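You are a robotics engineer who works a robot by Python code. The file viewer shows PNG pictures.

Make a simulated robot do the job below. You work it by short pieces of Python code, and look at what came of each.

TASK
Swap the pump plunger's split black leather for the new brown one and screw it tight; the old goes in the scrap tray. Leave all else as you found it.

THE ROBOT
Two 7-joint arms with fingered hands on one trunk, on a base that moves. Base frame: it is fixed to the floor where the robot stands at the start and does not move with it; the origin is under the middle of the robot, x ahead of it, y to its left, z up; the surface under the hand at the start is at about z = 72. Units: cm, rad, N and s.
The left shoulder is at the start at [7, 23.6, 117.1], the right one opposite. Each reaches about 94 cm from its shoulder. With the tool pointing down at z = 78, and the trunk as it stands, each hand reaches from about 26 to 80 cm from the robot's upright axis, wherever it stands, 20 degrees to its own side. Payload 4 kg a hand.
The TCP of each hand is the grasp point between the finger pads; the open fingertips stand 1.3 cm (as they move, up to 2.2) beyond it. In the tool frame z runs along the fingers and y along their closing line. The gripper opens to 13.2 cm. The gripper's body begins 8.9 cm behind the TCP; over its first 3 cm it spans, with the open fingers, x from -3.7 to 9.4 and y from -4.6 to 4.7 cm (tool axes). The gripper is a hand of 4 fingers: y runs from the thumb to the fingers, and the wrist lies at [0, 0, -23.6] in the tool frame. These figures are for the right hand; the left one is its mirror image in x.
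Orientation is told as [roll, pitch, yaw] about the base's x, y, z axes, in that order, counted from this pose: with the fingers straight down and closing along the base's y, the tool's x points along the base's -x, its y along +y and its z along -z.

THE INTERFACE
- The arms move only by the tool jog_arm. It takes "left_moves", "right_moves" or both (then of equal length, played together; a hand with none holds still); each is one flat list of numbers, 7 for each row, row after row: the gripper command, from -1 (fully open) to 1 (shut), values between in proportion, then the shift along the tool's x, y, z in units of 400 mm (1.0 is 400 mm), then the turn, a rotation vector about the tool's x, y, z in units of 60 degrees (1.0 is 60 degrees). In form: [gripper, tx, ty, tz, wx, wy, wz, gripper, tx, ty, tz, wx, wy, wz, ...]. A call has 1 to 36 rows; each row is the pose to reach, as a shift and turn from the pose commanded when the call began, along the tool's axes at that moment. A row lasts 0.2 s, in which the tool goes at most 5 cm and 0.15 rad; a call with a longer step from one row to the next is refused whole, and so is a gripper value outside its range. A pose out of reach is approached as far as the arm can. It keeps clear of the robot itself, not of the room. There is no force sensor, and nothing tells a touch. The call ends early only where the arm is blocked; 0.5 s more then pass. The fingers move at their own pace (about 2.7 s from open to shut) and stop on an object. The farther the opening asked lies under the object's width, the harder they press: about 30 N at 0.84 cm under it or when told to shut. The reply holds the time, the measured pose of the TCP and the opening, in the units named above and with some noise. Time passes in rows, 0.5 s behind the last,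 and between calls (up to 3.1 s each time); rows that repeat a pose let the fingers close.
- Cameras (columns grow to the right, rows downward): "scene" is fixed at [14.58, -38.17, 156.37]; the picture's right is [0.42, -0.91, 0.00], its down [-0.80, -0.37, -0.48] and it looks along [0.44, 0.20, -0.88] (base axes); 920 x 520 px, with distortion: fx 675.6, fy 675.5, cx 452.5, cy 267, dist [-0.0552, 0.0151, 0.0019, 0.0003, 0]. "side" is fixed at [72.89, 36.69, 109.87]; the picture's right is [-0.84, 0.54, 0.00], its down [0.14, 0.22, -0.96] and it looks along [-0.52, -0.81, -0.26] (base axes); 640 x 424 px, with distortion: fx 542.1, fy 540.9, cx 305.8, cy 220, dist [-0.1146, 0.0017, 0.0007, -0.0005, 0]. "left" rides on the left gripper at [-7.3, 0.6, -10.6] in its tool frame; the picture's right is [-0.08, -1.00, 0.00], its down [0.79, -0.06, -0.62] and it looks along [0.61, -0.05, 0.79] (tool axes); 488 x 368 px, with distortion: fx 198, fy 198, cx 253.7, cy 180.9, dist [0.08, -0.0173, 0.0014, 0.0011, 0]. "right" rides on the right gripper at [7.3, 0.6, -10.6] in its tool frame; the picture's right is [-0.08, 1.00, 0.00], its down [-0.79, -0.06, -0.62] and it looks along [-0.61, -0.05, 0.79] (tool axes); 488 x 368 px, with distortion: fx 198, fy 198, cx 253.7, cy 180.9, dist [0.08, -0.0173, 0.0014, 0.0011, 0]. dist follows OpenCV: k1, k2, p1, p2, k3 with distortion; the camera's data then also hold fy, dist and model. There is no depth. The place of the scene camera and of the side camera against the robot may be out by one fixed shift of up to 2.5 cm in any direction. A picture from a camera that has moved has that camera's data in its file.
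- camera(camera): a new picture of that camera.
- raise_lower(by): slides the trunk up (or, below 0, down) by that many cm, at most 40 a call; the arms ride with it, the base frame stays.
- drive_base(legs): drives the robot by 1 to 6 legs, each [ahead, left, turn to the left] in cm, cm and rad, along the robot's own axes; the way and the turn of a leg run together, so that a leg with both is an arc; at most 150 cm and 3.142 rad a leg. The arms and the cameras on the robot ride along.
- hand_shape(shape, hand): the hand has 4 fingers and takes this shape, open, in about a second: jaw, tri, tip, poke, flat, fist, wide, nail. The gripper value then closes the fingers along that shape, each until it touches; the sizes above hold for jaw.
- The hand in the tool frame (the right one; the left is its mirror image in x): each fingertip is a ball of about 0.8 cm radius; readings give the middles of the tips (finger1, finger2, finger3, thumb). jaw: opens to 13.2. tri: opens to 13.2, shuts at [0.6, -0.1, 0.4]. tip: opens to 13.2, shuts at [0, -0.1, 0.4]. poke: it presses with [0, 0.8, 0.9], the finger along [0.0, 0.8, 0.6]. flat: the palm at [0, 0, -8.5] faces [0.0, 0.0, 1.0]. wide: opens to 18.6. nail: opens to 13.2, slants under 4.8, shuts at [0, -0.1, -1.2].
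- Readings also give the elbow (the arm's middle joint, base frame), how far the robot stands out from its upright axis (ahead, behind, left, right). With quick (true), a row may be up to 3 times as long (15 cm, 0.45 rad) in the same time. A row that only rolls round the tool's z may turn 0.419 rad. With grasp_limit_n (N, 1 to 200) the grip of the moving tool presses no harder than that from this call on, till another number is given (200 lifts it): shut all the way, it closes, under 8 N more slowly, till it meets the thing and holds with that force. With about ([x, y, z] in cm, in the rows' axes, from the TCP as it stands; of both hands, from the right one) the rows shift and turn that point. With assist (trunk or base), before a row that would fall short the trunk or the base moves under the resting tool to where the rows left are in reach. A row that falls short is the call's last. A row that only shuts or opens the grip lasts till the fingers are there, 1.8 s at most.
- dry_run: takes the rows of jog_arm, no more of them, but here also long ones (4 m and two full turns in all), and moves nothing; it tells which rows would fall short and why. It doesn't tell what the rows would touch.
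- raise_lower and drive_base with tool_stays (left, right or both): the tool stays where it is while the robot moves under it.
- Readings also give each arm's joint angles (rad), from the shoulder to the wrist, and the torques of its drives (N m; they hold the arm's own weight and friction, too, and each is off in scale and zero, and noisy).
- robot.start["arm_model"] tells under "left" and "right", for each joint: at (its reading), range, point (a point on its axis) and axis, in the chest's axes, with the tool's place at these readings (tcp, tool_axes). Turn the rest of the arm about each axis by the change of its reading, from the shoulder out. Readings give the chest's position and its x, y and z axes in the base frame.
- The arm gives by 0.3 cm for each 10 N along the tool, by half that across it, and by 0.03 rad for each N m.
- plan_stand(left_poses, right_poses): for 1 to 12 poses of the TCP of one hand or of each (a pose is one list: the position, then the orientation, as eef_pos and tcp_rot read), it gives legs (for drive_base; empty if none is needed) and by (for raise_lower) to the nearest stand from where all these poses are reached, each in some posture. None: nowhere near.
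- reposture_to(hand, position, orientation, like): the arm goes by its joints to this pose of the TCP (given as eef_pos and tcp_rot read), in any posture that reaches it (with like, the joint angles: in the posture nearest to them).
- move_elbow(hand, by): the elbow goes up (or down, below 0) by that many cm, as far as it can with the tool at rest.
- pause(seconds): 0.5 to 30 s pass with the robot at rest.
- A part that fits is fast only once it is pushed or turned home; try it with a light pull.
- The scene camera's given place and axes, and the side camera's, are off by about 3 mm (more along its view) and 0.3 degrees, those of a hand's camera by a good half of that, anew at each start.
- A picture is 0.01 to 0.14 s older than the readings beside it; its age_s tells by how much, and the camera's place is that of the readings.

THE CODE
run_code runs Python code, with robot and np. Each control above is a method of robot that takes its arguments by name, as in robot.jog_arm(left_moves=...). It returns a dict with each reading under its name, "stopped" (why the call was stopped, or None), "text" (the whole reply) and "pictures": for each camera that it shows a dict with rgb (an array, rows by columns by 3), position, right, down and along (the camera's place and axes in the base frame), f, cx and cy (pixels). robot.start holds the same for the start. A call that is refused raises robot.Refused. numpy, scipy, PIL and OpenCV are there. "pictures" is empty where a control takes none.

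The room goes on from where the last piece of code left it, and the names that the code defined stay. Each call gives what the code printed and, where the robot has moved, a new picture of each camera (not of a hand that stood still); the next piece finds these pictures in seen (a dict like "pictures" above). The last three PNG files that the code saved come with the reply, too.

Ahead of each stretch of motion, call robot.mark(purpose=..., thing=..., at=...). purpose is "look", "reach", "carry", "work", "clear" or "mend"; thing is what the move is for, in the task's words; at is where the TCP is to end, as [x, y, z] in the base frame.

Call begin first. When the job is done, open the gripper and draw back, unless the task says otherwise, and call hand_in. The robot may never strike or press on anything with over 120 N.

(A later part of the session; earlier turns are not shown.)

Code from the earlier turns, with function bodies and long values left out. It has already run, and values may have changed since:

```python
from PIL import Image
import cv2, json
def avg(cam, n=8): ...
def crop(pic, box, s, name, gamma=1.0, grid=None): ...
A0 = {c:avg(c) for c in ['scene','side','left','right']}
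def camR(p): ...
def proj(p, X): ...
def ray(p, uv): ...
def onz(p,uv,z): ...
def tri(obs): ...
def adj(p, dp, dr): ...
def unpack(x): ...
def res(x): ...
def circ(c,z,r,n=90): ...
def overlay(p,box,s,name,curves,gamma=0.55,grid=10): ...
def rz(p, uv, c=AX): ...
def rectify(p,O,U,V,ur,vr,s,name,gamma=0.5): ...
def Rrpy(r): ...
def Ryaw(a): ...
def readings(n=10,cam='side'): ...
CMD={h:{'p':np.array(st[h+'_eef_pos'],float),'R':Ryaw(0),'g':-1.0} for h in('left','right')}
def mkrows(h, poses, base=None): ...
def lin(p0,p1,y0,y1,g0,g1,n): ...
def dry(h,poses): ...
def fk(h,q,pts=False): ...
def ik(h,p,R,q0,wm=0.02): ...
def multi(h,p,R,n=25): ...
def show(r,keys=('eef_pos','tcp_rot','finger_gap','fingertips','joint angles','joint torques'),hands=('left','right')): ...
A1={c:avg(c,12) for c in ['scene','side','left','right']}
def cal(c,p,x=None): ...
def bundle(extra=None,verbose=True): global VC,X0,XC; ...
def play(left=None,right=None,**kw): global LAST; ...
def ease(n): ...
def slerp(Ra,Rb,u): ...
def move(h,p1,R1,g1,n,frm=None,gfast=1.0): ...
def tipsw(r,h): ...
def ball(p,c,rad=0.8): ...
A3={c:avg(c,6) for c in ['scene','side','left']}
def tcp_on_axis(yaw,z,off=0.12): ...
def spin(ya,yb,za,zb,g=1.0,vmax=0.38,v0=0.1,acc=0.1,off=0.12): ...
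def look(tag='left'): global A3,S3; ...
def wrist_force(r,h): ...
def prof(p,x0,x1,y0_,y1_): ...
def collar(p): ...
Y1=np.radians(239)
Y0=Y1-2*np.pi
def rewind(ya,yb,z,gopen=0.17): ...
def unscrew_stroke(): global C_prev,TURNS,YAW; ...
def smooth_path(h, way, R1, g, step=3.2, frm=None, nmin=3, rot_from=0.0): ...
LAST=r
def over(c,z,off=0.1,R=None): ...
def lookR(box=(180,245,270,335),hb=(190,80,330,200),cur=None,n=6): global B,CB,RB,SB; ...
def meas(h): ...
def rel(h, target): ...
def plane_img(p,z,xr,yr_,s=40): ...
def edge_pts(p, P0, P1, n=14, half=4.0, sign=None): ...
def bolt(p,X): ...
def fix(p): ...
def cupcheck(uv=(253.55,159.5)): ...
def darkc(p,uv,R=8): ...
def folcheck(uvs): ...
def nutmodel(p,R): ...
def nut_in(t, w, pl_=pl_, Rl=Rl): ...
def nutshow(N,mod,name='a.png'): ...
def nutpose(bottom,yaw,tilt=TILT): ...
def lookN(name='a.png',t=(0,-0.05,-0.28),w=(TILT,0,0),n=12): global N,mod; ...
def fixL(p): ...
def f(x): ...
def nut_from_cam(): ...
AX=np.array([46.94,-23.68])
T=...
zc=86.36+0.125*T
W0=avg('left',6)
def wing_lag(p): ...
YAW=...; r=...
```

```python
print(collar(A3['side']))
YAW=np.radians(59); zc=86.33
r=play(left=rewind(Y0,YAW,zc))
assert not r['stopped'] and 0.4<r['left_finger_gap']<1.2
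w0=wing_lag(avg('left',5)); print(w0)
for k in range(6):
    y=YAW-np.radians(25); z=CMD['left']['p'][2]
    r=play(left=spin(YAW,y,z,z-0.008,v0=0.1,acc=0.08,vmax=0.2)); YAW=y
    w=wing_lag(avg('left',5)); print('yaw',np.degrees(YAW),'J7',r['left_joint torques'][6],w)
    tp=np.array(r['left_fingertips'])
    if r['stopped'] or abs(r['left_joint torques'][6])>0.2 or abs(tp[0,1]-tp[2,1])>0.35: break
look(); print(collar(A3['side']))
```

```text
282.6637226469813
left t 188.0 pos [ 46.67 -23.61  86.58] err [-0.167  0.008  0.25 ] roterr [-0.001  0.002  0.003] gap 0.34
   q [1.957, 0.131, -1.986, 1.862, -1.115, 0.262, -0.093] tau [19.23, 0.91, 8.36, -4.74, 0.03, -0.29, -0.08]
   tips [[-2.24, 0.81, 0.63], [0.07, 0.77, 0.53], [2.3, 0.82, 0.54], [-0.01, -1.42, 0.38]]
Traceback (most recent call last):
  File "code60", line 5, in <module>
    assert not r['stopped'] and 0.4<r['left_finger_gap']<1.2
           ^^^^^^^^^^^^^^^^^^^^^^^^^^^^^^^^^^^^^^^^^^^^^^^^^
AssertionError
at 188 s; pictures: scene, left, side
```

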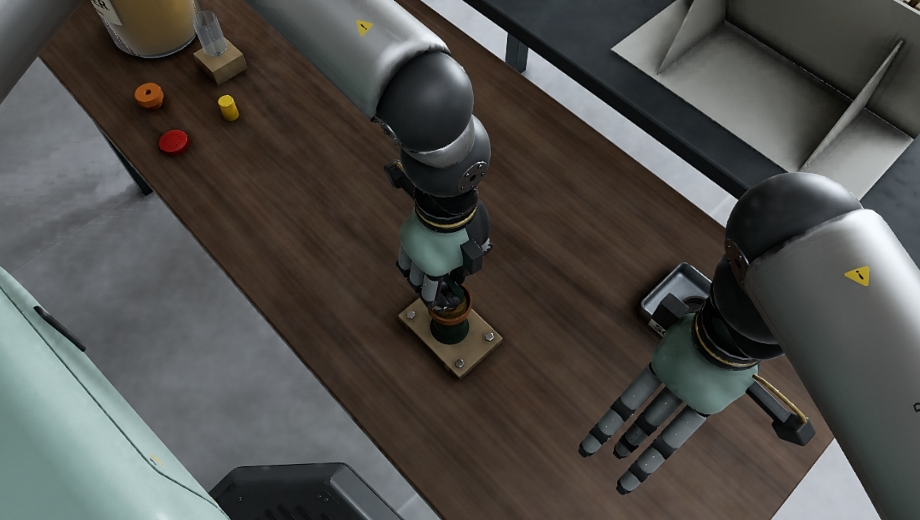

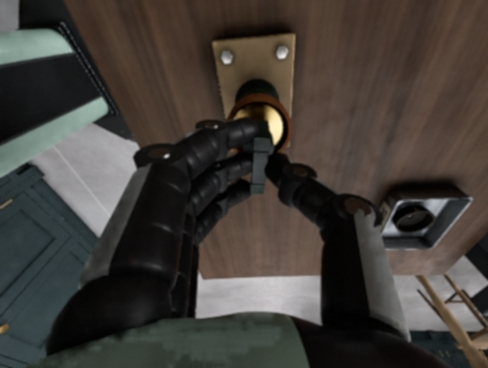

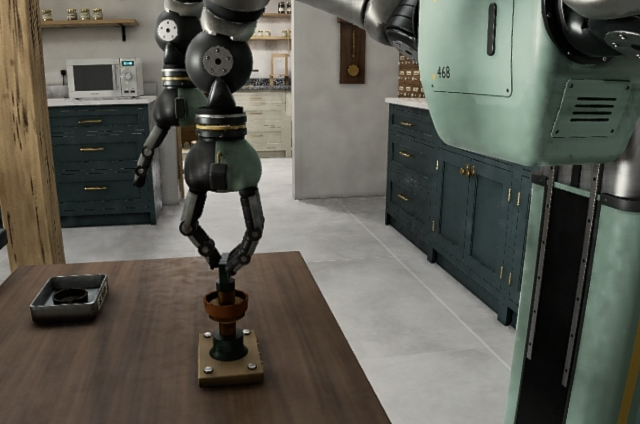

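```python
look(); print(wrist_force(LAST,'left')[0], collar(A3['side']))
```

```text
[-1.064  0.618] 282.7184478703946
at 188 s; pictures: a.png
```

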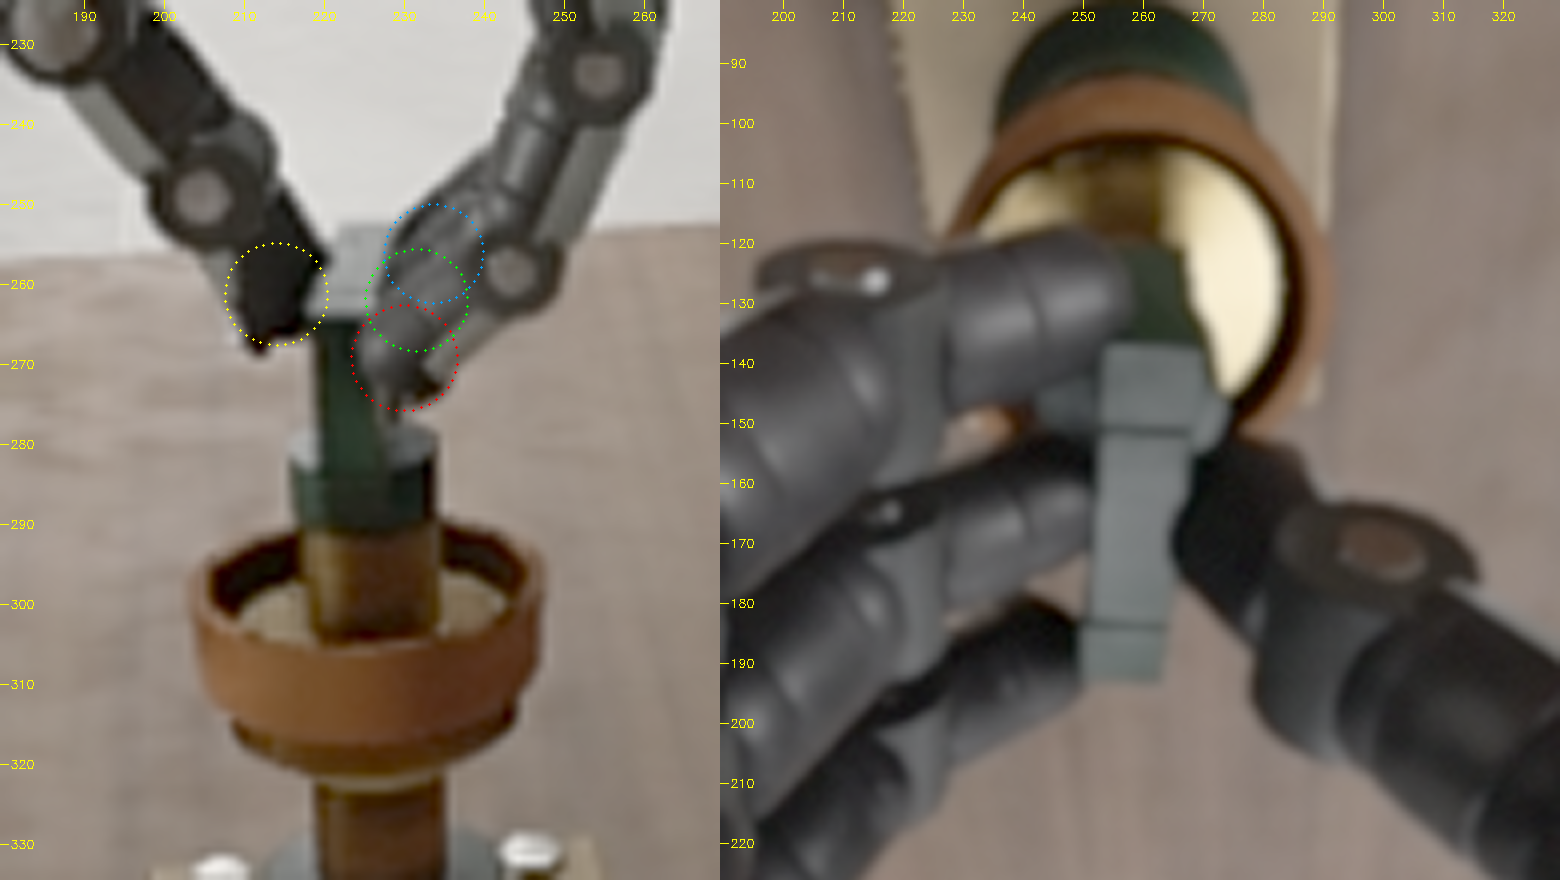

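```python
def step(deg,off=0.03):
    global YAW
    y=YAW-np.radians(deg); z=CMD['left']['p'][2]
    r=play(left=spin(YAW,y,z,z-0.008*deg/25,v0=0.08,acc=0.07,vmax=0.15,off=off)); YAW=y
    tp=np.array(r['left_fingertips']); print('yaw',round(np.degrees(YAW),1),'J7',r['left_joint torques'][6],'finger skew',round(tp[0,1]-tp[2,1],2))
    return r['stopped'] or abs(r['left_joint torques'][6])>0.2 or abs(tp[0,1]-tp[2,1])>0.35
for k in range(6):
    if step(25): break
look(); print(collar(A3['side']))
```

```text
left t 189.2 pos [ 46.83 -23.45  86.59] err [-0.093  0.205  0.268] roterr [ 0.001 -0.     0.003] gap 0.38
   q [1.997, 0.11, -2.042, 1.864, -1.052, 0.288, -0.511] tau [21.32, 1.68, 9.41, -5.76, 1.07, -0.75, -0.12]
   tips [[-2.24, 0.81, 0.63], [0.07, 0.77, 0.53], [2.3, 0.82, 0.54], [0.1, -1.36, 0.31]]
yaw 34.0 J7 -0.12 finger skew -0.01
left t 190.6 pos [ 46.94 -23.36  86.57] err [0.005 0.29  0.256] roterr [ 0.005 -0.002  0.002] gap 0.43
   q [2.047, 0.084, -2.098, 1.871, -0.983, 0.318, -0.923] tau [19.05, 0.66, 9.43, -5.08, 2.17, -0.23, -0.18]
   tips [[-2.28, 0.95, 0.59], [0.07, 0.77, 0.53], [2.3, 0.82, 0.54], [0.1, -1.36, 0.31]]
yaw 9.0 J7 -0.18 finger skew 0.13
left t 191.7 pos [ 47.04 -23.57  86.49] err [0.092 0.081 0.184] roterr [-0.003 -0.003  0.01 ] gap 0.44
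   q [2.084, 0.068, -2.142, 1.881, -0.922, 0.33, -1.328] tau [19.67, 0.12, 9.59, -5.2, 2.1, 0.13, -0.06]
   tips [[-2.34, 1.03, 0.57], [0.07, 0.77, 0.53], [2.3, 0.69, 0.5], [0.1, -1.36, 0.31]]
yaw -16.0 J7 -0.06 finger skew 0.34
left t 192.9 pos [ 47.1  -23.79  86.4 ] err [ 0.14  -0.133  0.102] roterr [ 0.002 -0.003  0.009] gap 0.38
   q [2.129, 0.033, -2.201, 1.883, -0.841, 0.354, -1.738] tau [17.9, 1.7, 8.08, -0.6, 1.02, 1.98, -0.21]
   tips [[-2.32, 0.81, 0.62], [0.05, 1.01, 0.49], [2.28, 0.26, 0.27], [-0.07, -1.16, 0.28]]
yaw -41.0 J7 -0.21 finger skew 0.55
283.3373128288142
at 193 s; pictures: scene, left, side, a.png
```

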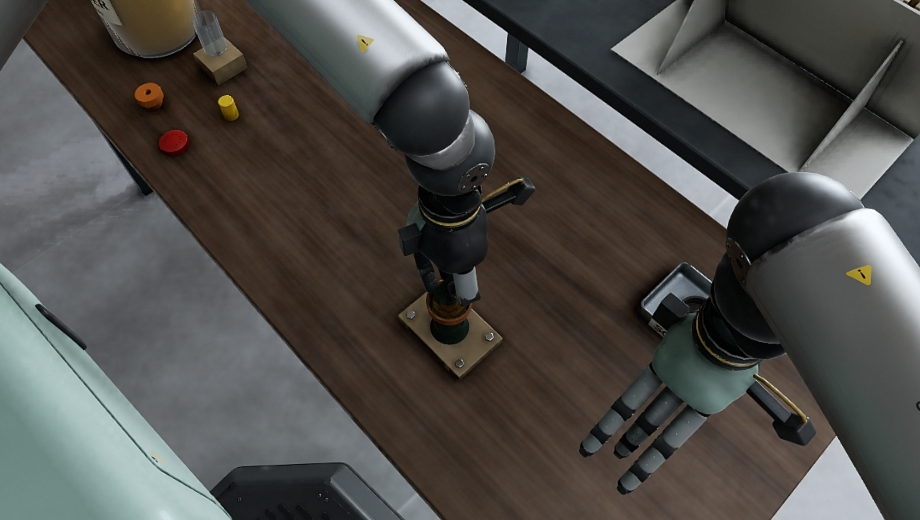

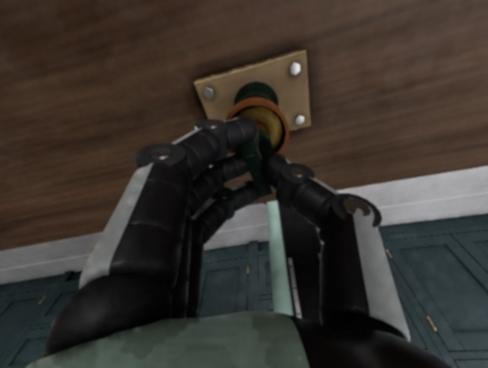

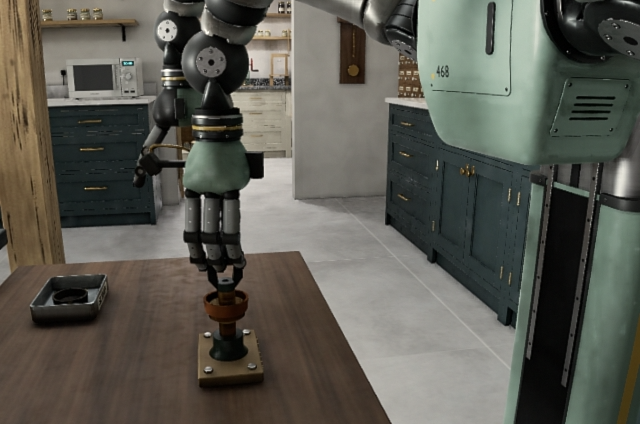

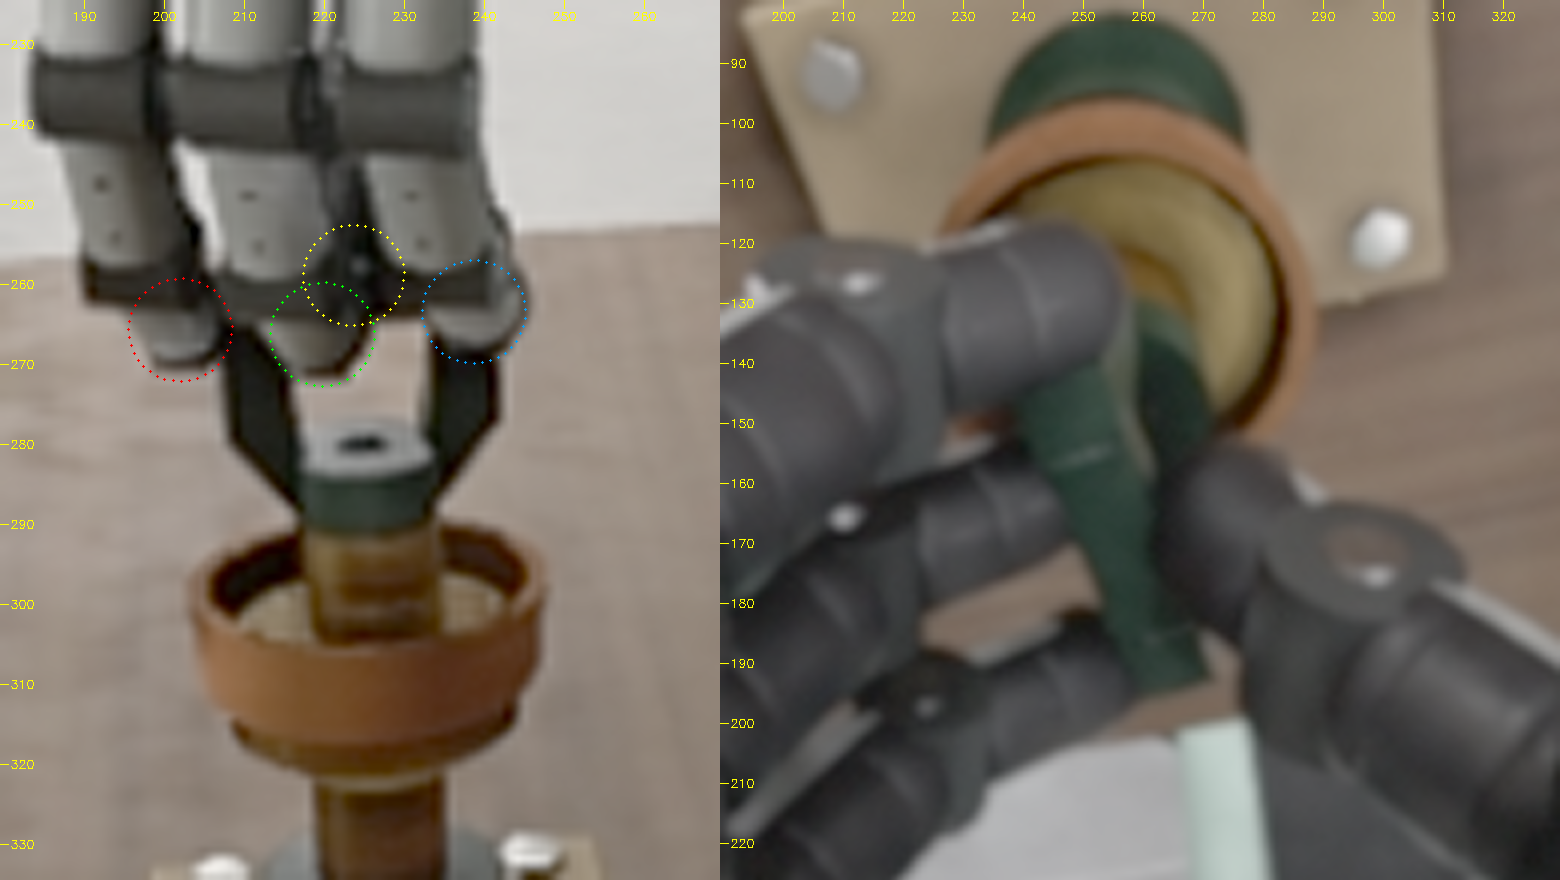

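```python
def wing_angle(p,near,far):
    q=cal('left',p); a=onz(q,near,86.58); b=onz(q,far,86.58); d=a-b
    return np.degrees(np.arctan2(d[1],d[0])),(a+b)/2
print(wing_angle(A3['left'],(249.7,155.2),(262.5,185.7)))
print(wing_angle(W0,(256.5,151.5),(254.2,183.5)))
crop(A3['left'],(225,125,285,205),11,'a.png',0.45,10)
```

```text
(np.float64(-16.62104019964031), array([ 46.8  , -23.516,  86.58 ]))
(np.float64(-119.74341168757822), array([ 47.006, -23.64 ,  86.58 ]))
at 193 s; pictures: a.png
```

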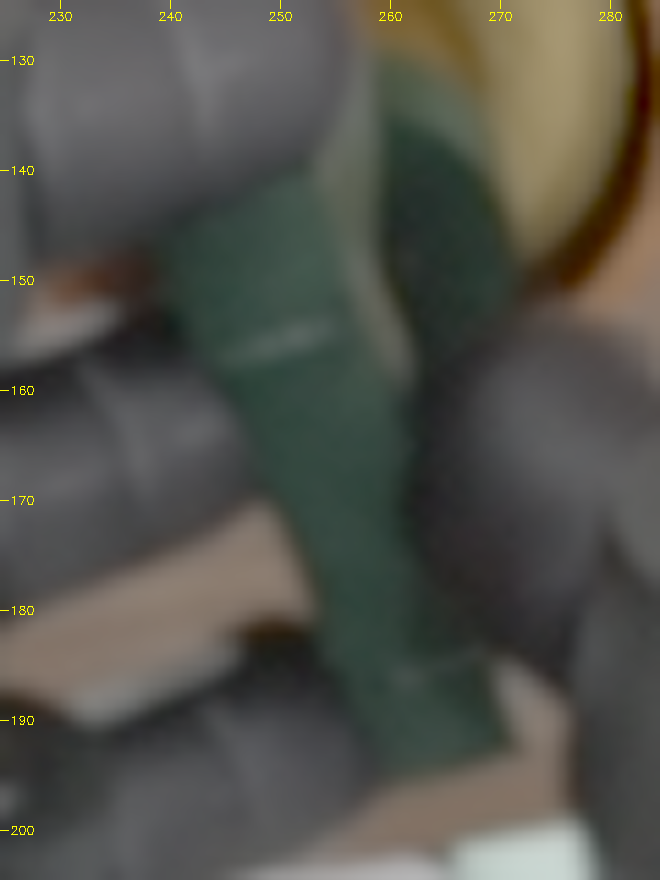

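```python
def lever(yaw,z=86.27): 
    R=Ryaw(yaw); return np.array([AX[0]-0.03,AX[1]+0.03,z])+0.85*R[:,0]+0.1*R[:,1],R
YAW=np.radians(-17.5); pg,Rg=lever(YAW); c=CMD['left']
ps=[(0.5,c['p'],c['R'])]; ps+=move('left',pg,Rg,0.5,4,frm=ps[-1])+[(1.0,pg,Rg)]*2
r=play(left=ps)
def snug(deg):
    global YAW
    n=max(2,int(np.ceil(deg/5)))
    r=play(left=[(1.0,)+lever(YAW-np.radians(deg)*k/n) for k in range(1,n+1)]); YAW-=np.radians(deg)
    print('yaw',round(np.degrees(YAW),1),'J7',r['left_joint torques'][6],'F',wrist_force(r,'left')[0]); return r
W1=avg('left',6)
r=snug(14)
look(); W2=A3['left']
Image.fromarray(np.hstack([crop(w_,(220,105,295,200),9,None,0.45,10) for w_ in(W1,W2)])).save('b.png')
```

```text
left t 197.4 pos [ 46.   -23.36  86.42] err [-0.129 -0.061  0.15 ] roterr [-0.001  0.001 -0.002] gap 0.76
   q [2.086, 0.07, -2.138, 1.913, -0.915, 0.318, -1.342] tau [19.77, 2.16, 6.65, -4.25, -0.37, -0.04, -0.15]
   tips [[-2.31, 1.06, 0.48], [0.05, 1.01, 0.49], [2.28, 0.32, 0.29], [0.01, -1.39, 0.29]]
left t 198.3 pos [ 46.03 -23.25  86.5 ] err [-0.208 -0.129  0.23 ] roterr [ 0.003 -0.002  0.017] gap 0.66
   q [2.119, 0.052, -2.175, 1.916, -0.867, 0.335, -1.553] tau [20.55, 3.81, 4.49, -4.72, -1.04, -0.49, -0.36]
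   tips [[-2.35, 1.13, 0.5], [0.05, 1.01, 0.49], [2.32, -0.62, -0.15], [0.04, -1.15, 0.13]]
yaw -31.5 J7 -0.36 F [-3.57  -1.854]
at 198 s; pictures: scene, left, side, a.png, b.png
```

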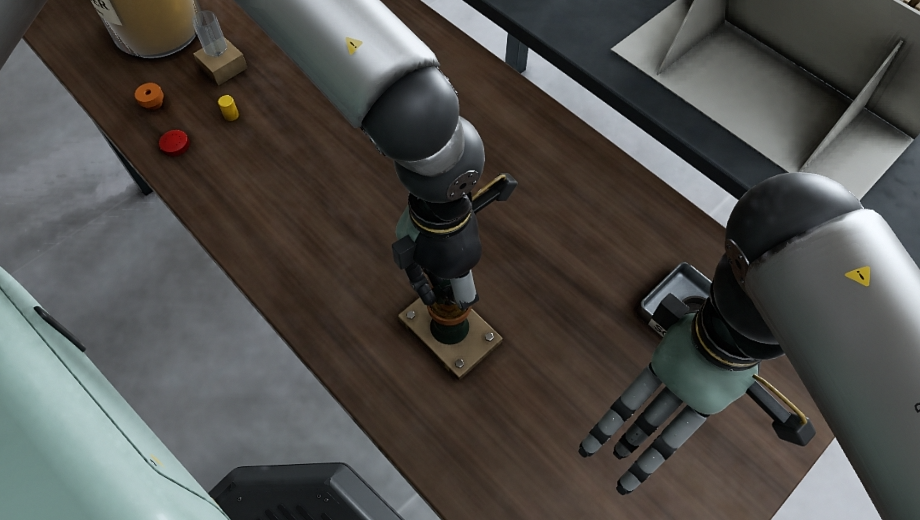

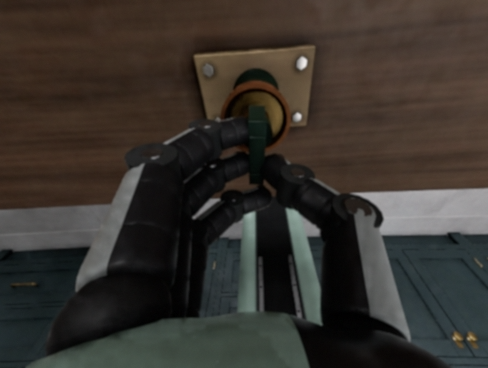

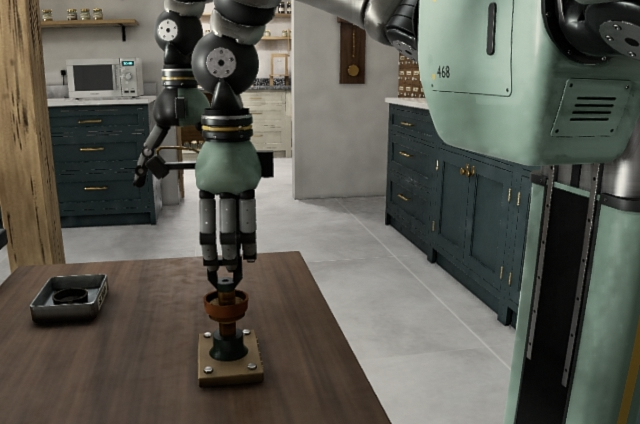

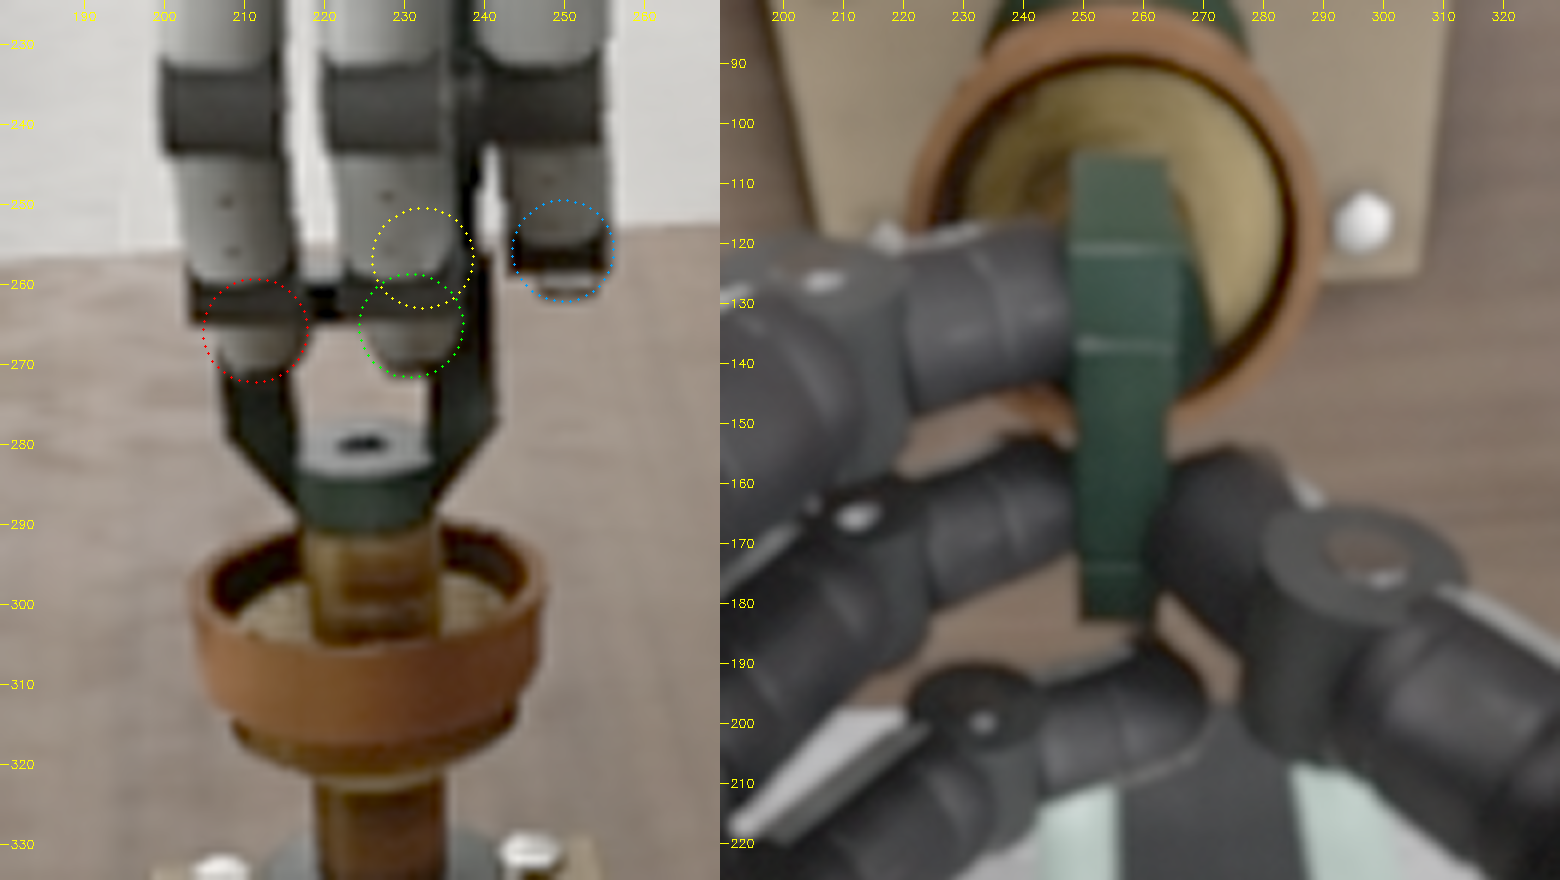

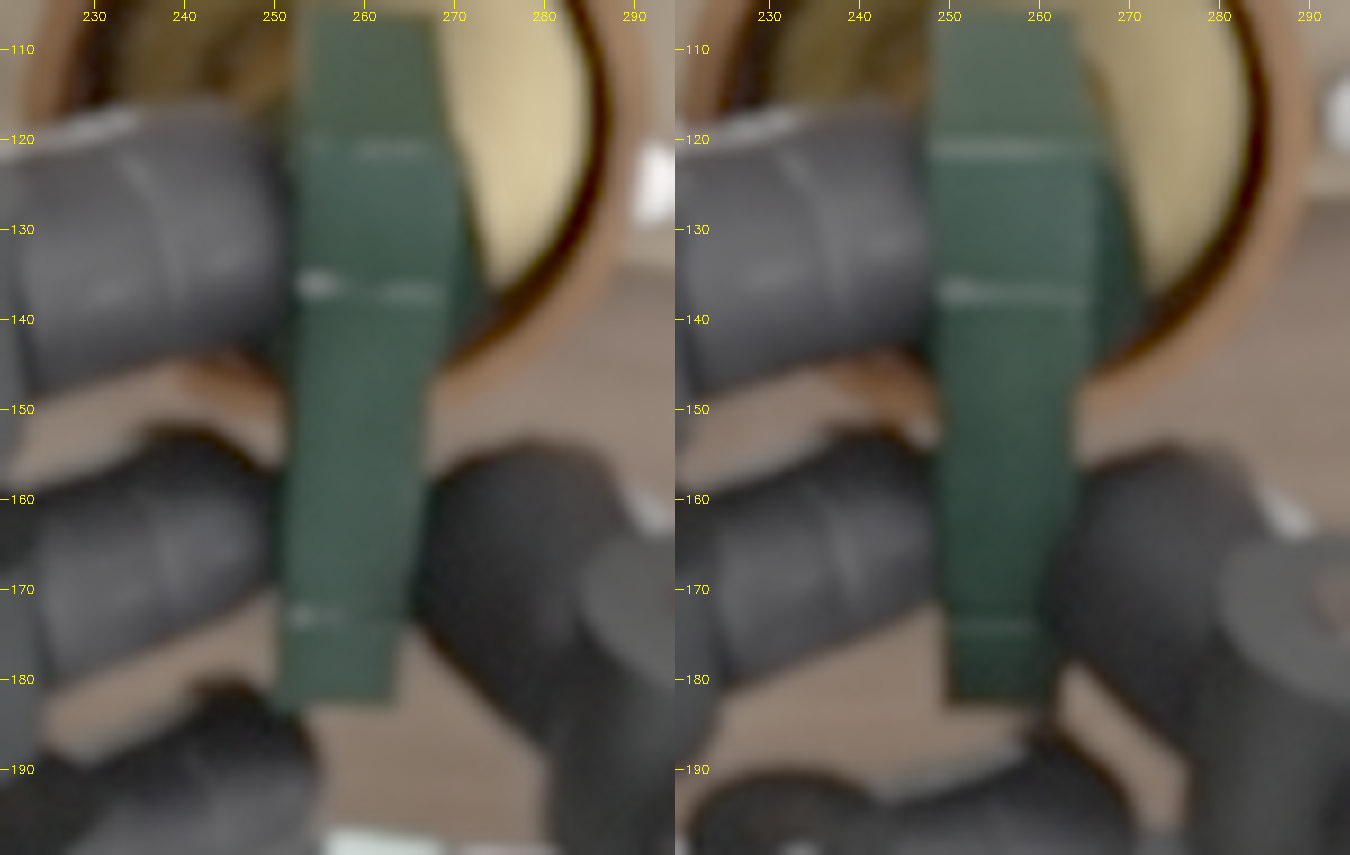

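```python
print(wing_angle(W1,(260.8,136.7),(257.9,173.2)),wing_angle(W2,(257.2,136.9),(255.5,174.0)))
r=snug(10)
look(); W3=A3['left']
Image.fromarray(np.hstack([crop(w_,(220,105,295,200),9,None,0.45,10) for w_ in(W2,W3)])).save('b.png')
```

```text
(np.float64(-16.09124786310613), array([ 46.64 , -23.638,  86.58 ])) (np.float64(-27.9441622634941), array([ 46.687, -23.478,  86.58 ]))
left t 199.1 pos [ 46.2  -23.04  86.45] err [-0.14  -0.028  0.18 ] roterr [-0.    -0.004  0.016] gap 0.67
   q [2.135, 0.047, -2.194, 1.925, -0.841, 0.337, -1.719] tau [18.91, 2.88, 5.15, -4.3, -0.99, 0.06, -0.39]
   tips [[-2.31, 1.16, 0.44], [0.05, 0.92, 0.49], [2.32, -0.62, -0.15], [0.04, -1.15, 0.13]]
yaw -41.5 J7 -0.39 F [-1.528 -2.917]
at 199 s; pictures: scene, left, side, a.png, b.png
```

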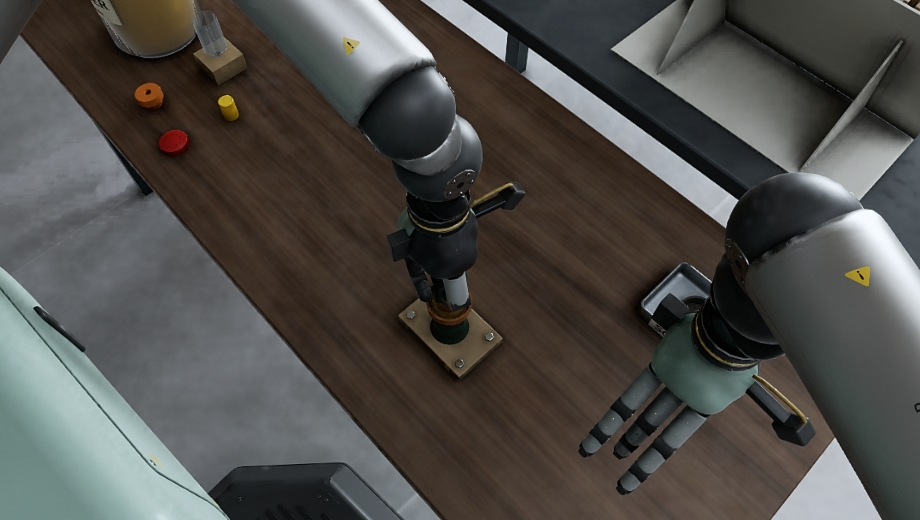

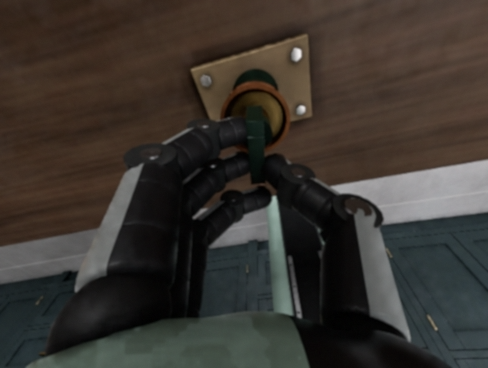

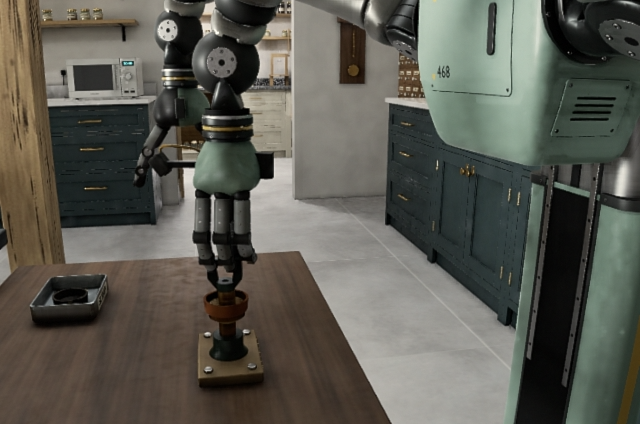

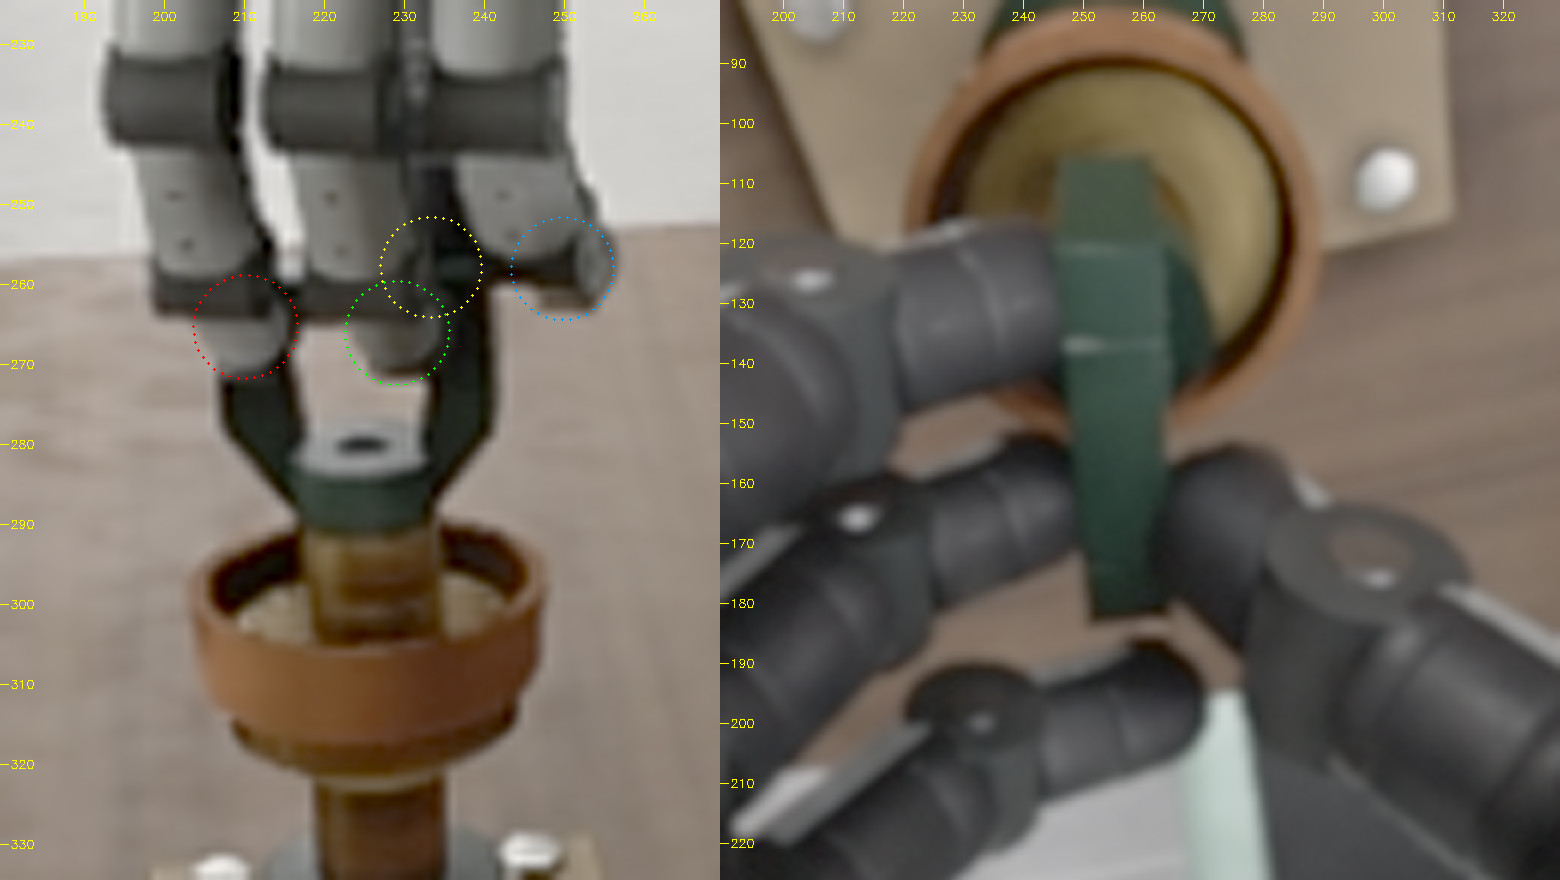

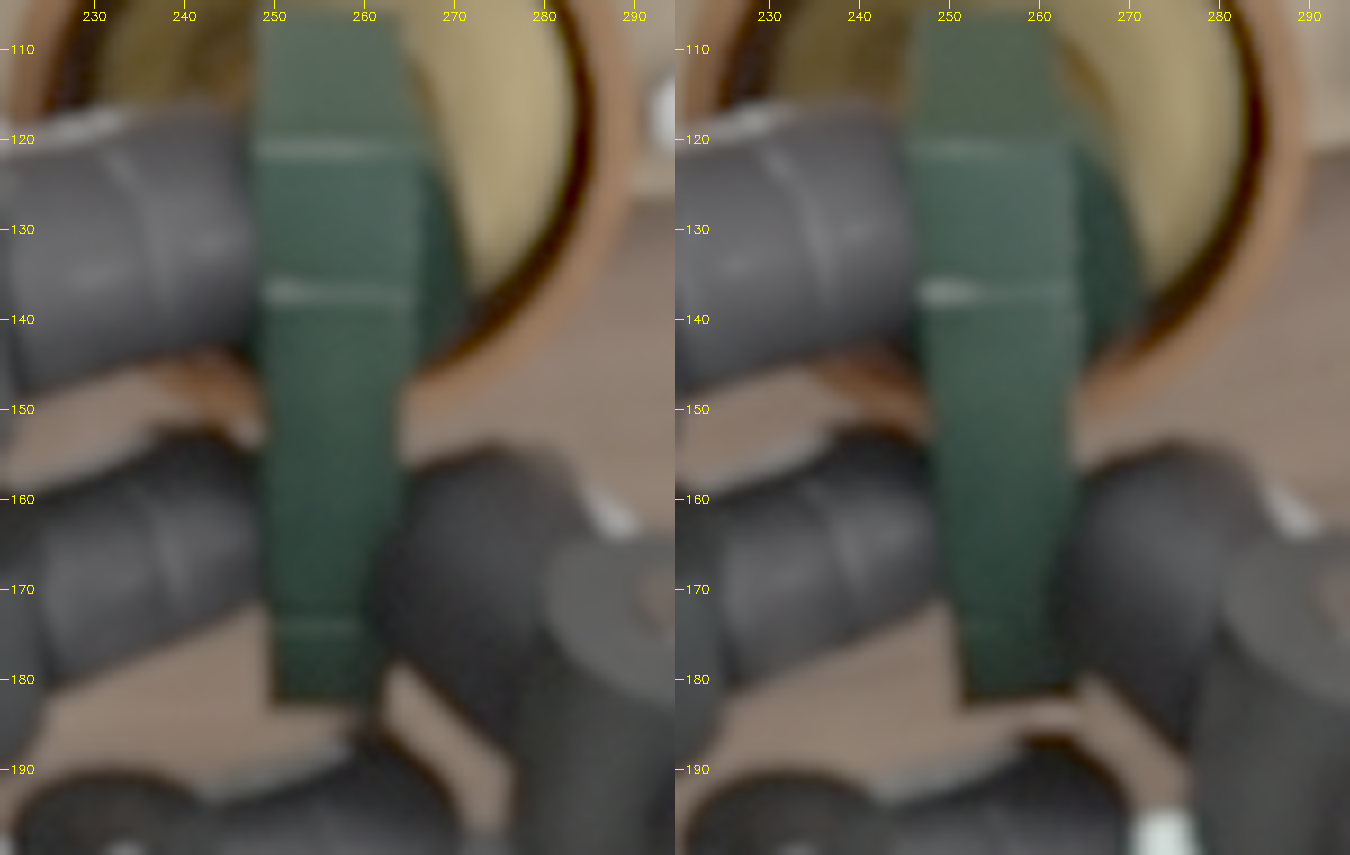

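```python
print(wing_angle(W3,(255.7,137.0),(256.8,174.0)))
r=snug(14)
look(); W4=A3['left']
Image.fromarray(np.hstack([crop(w_,(220,105,295,200),9,None,0.45,10) for w_ in(W3,W4)])).save('b.png')
```

```text
(np.float64(-34.24185189176442), array([ 46.746, -23.483,  86.58 ]))
left t 200.1 pos [ 46.25 -22.94  86.49] err [-0.261 -0.047  0.22 ] roterr [-0.004 -0.003  0.017] gap 0.66
   q [2.155, 0.038, -2.222, 1.927, -0.803, 0.347, -1.957] tau [19.04, 2.44, 4.94, -6.14, -0.76, -0.92, -0.68]
   tips [[-2.27, 1.4, 0.64], [0.05, 0.92, 0.49], [2.32, -0.62, -0.15], [0.03, -1.31, 0.29]]
yaw -55.5 J7 -0.68 F [-4.64  -0.044]
at 200 s; pictures: scene, left, side, a.png, b.png
```

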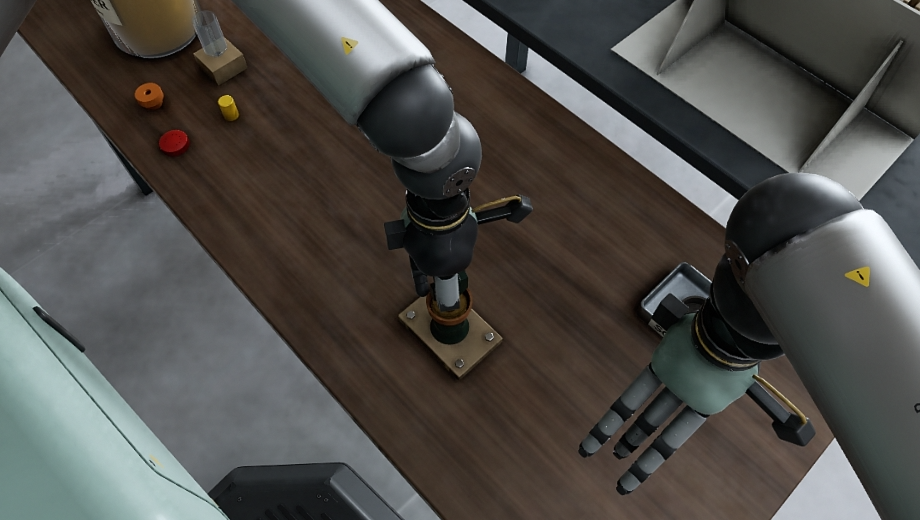

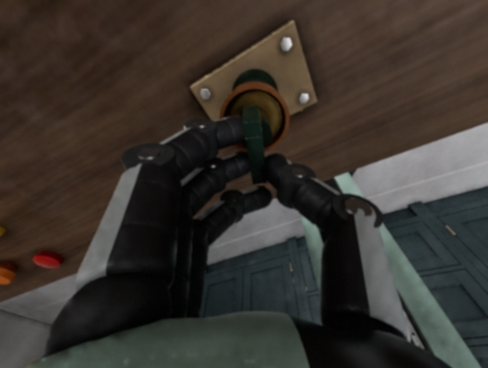

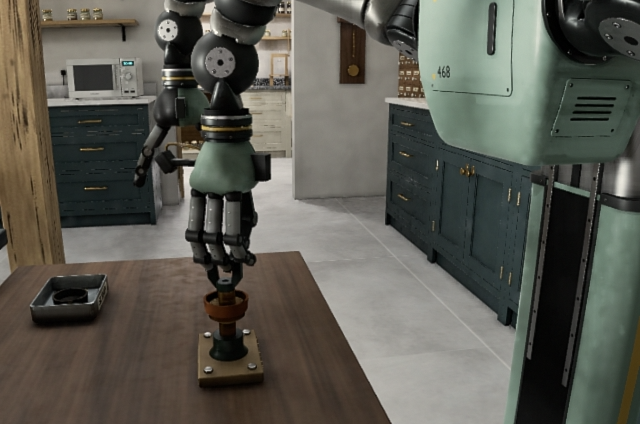

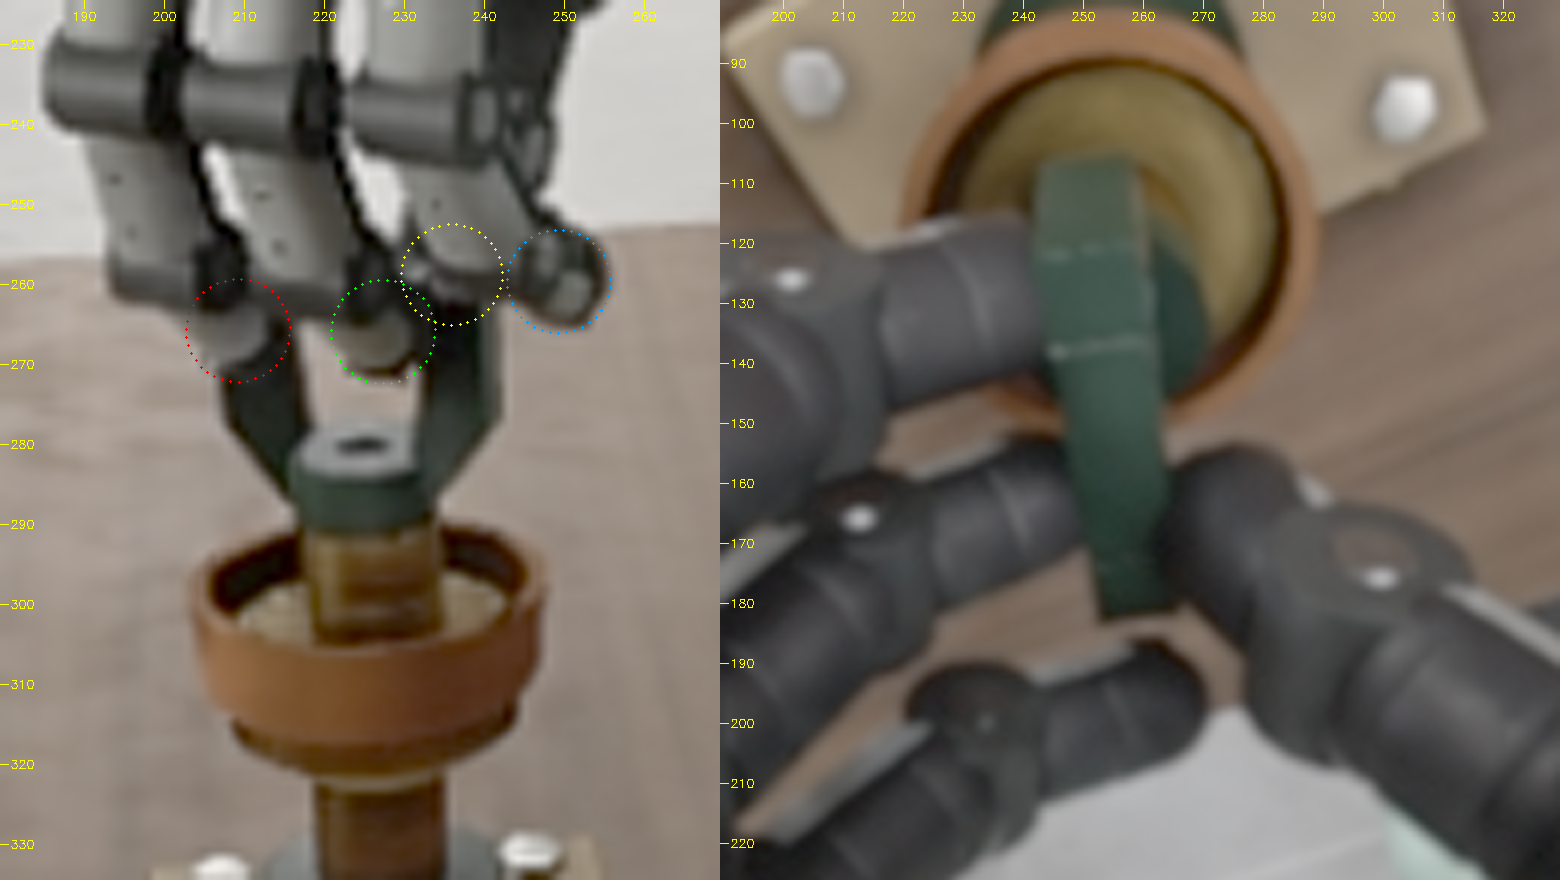

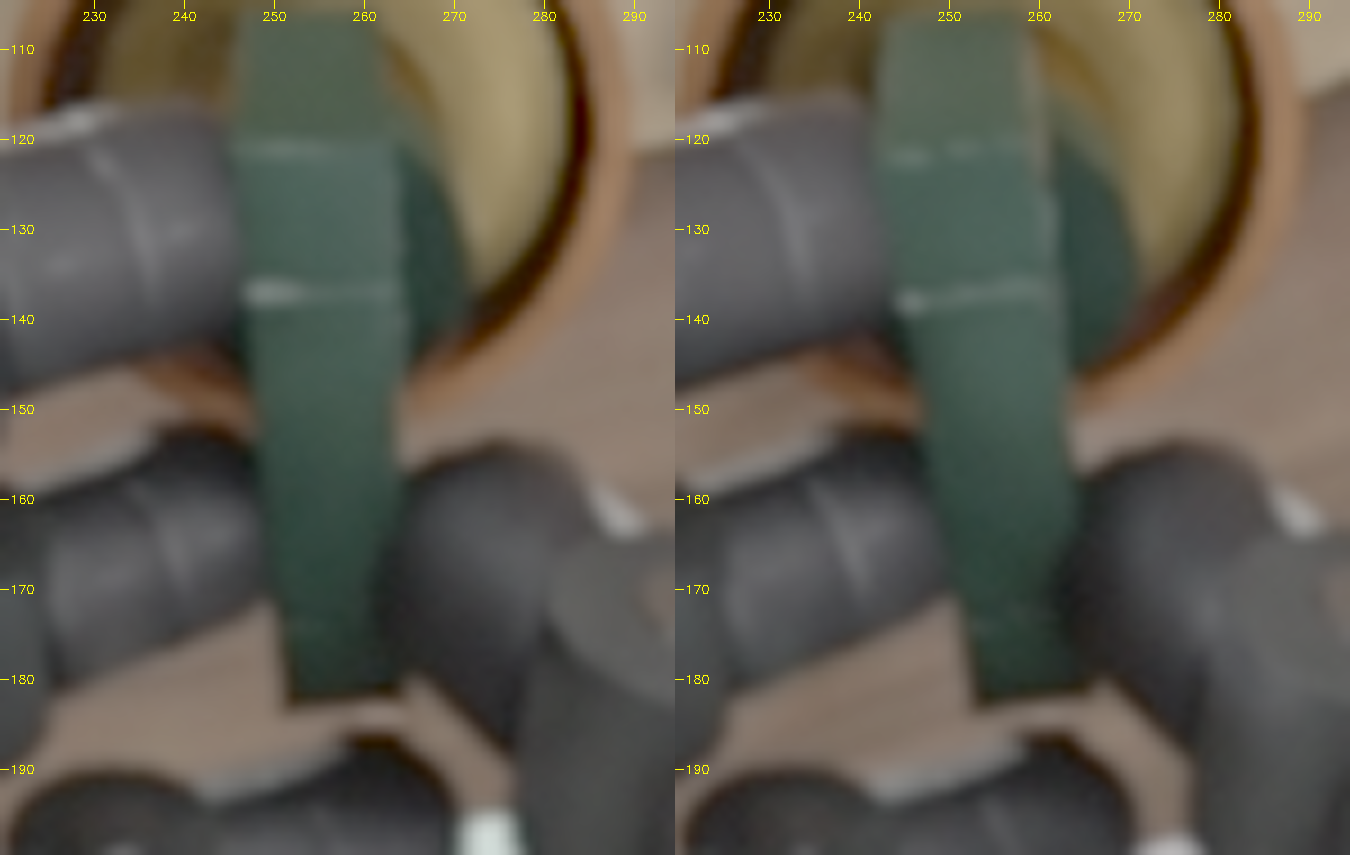

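```python
print(wing_angle(W4,(252.7,137.2),(257.6,173.8)))
END=np.array([47.5,-3.0,98.0])
robot.mark(purpose='clear',thing='wing nut on the pump plunger',at=END.tolist())
c=CMD['left']; ps=[(0.35,c['p'],c['R'])]
ps+=smooth_path('left',[c['p']+[0,0,6.5],END],c['R'],-1.0,frm=ps[-1])
r=play(left=ps)
E={c_:avg(c_,14) for c_ in ['scene','side','right']}
Image.fromarray(np.hstack([crop(A0['side'],(190,245,265,340),9,None,0.5,10),crop(E['side'],(190,245,265,340),9,None,0.5,10)])).save('a.png')
Image.fromarray(np.hstack([crop(E['scene'],(405,255,495,345),8,None,0.55,10),crop(E['right'],(50,75,185,185),6,None,0.55,10)[:720].copy() if False else cv2.resize(crop(E['right'],(50,70,185,190),6,None,0.55),(810,720))])).save('b.png')
d=np.abs(E['scene']['rgb']-A1['scene']['rgb']).mean(2); Image.fromarray(np.clip(d*5,0,255).astype(np.uint8)).save('c.png')
```

```text
(np.float64(-43.17225927567619), array([ 46.762, -23.49 ,  86.58 ]))
left t 204.2 pos [47.25 -2.95 98.09] err [-0.25  0.05  0.09] roterr [-0.007 -0.    -0.002] gap 12.45
   q [2.471, 0.698, -2.19, 2.344, -1.115, 0.478, -2.258] tau [13.82, -4.02, 6.16, -5.32, -0.06, 0.14, -0.08]
   tips [[-2.27, 7.18, 0.45], [0.02, 7.34, 0.62], [2.28, 7.18, 0.62], [0.06, -7.23, 0.45]]
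at 204 s; pictures: scene, left, side, a.png, b.png, c.png
```

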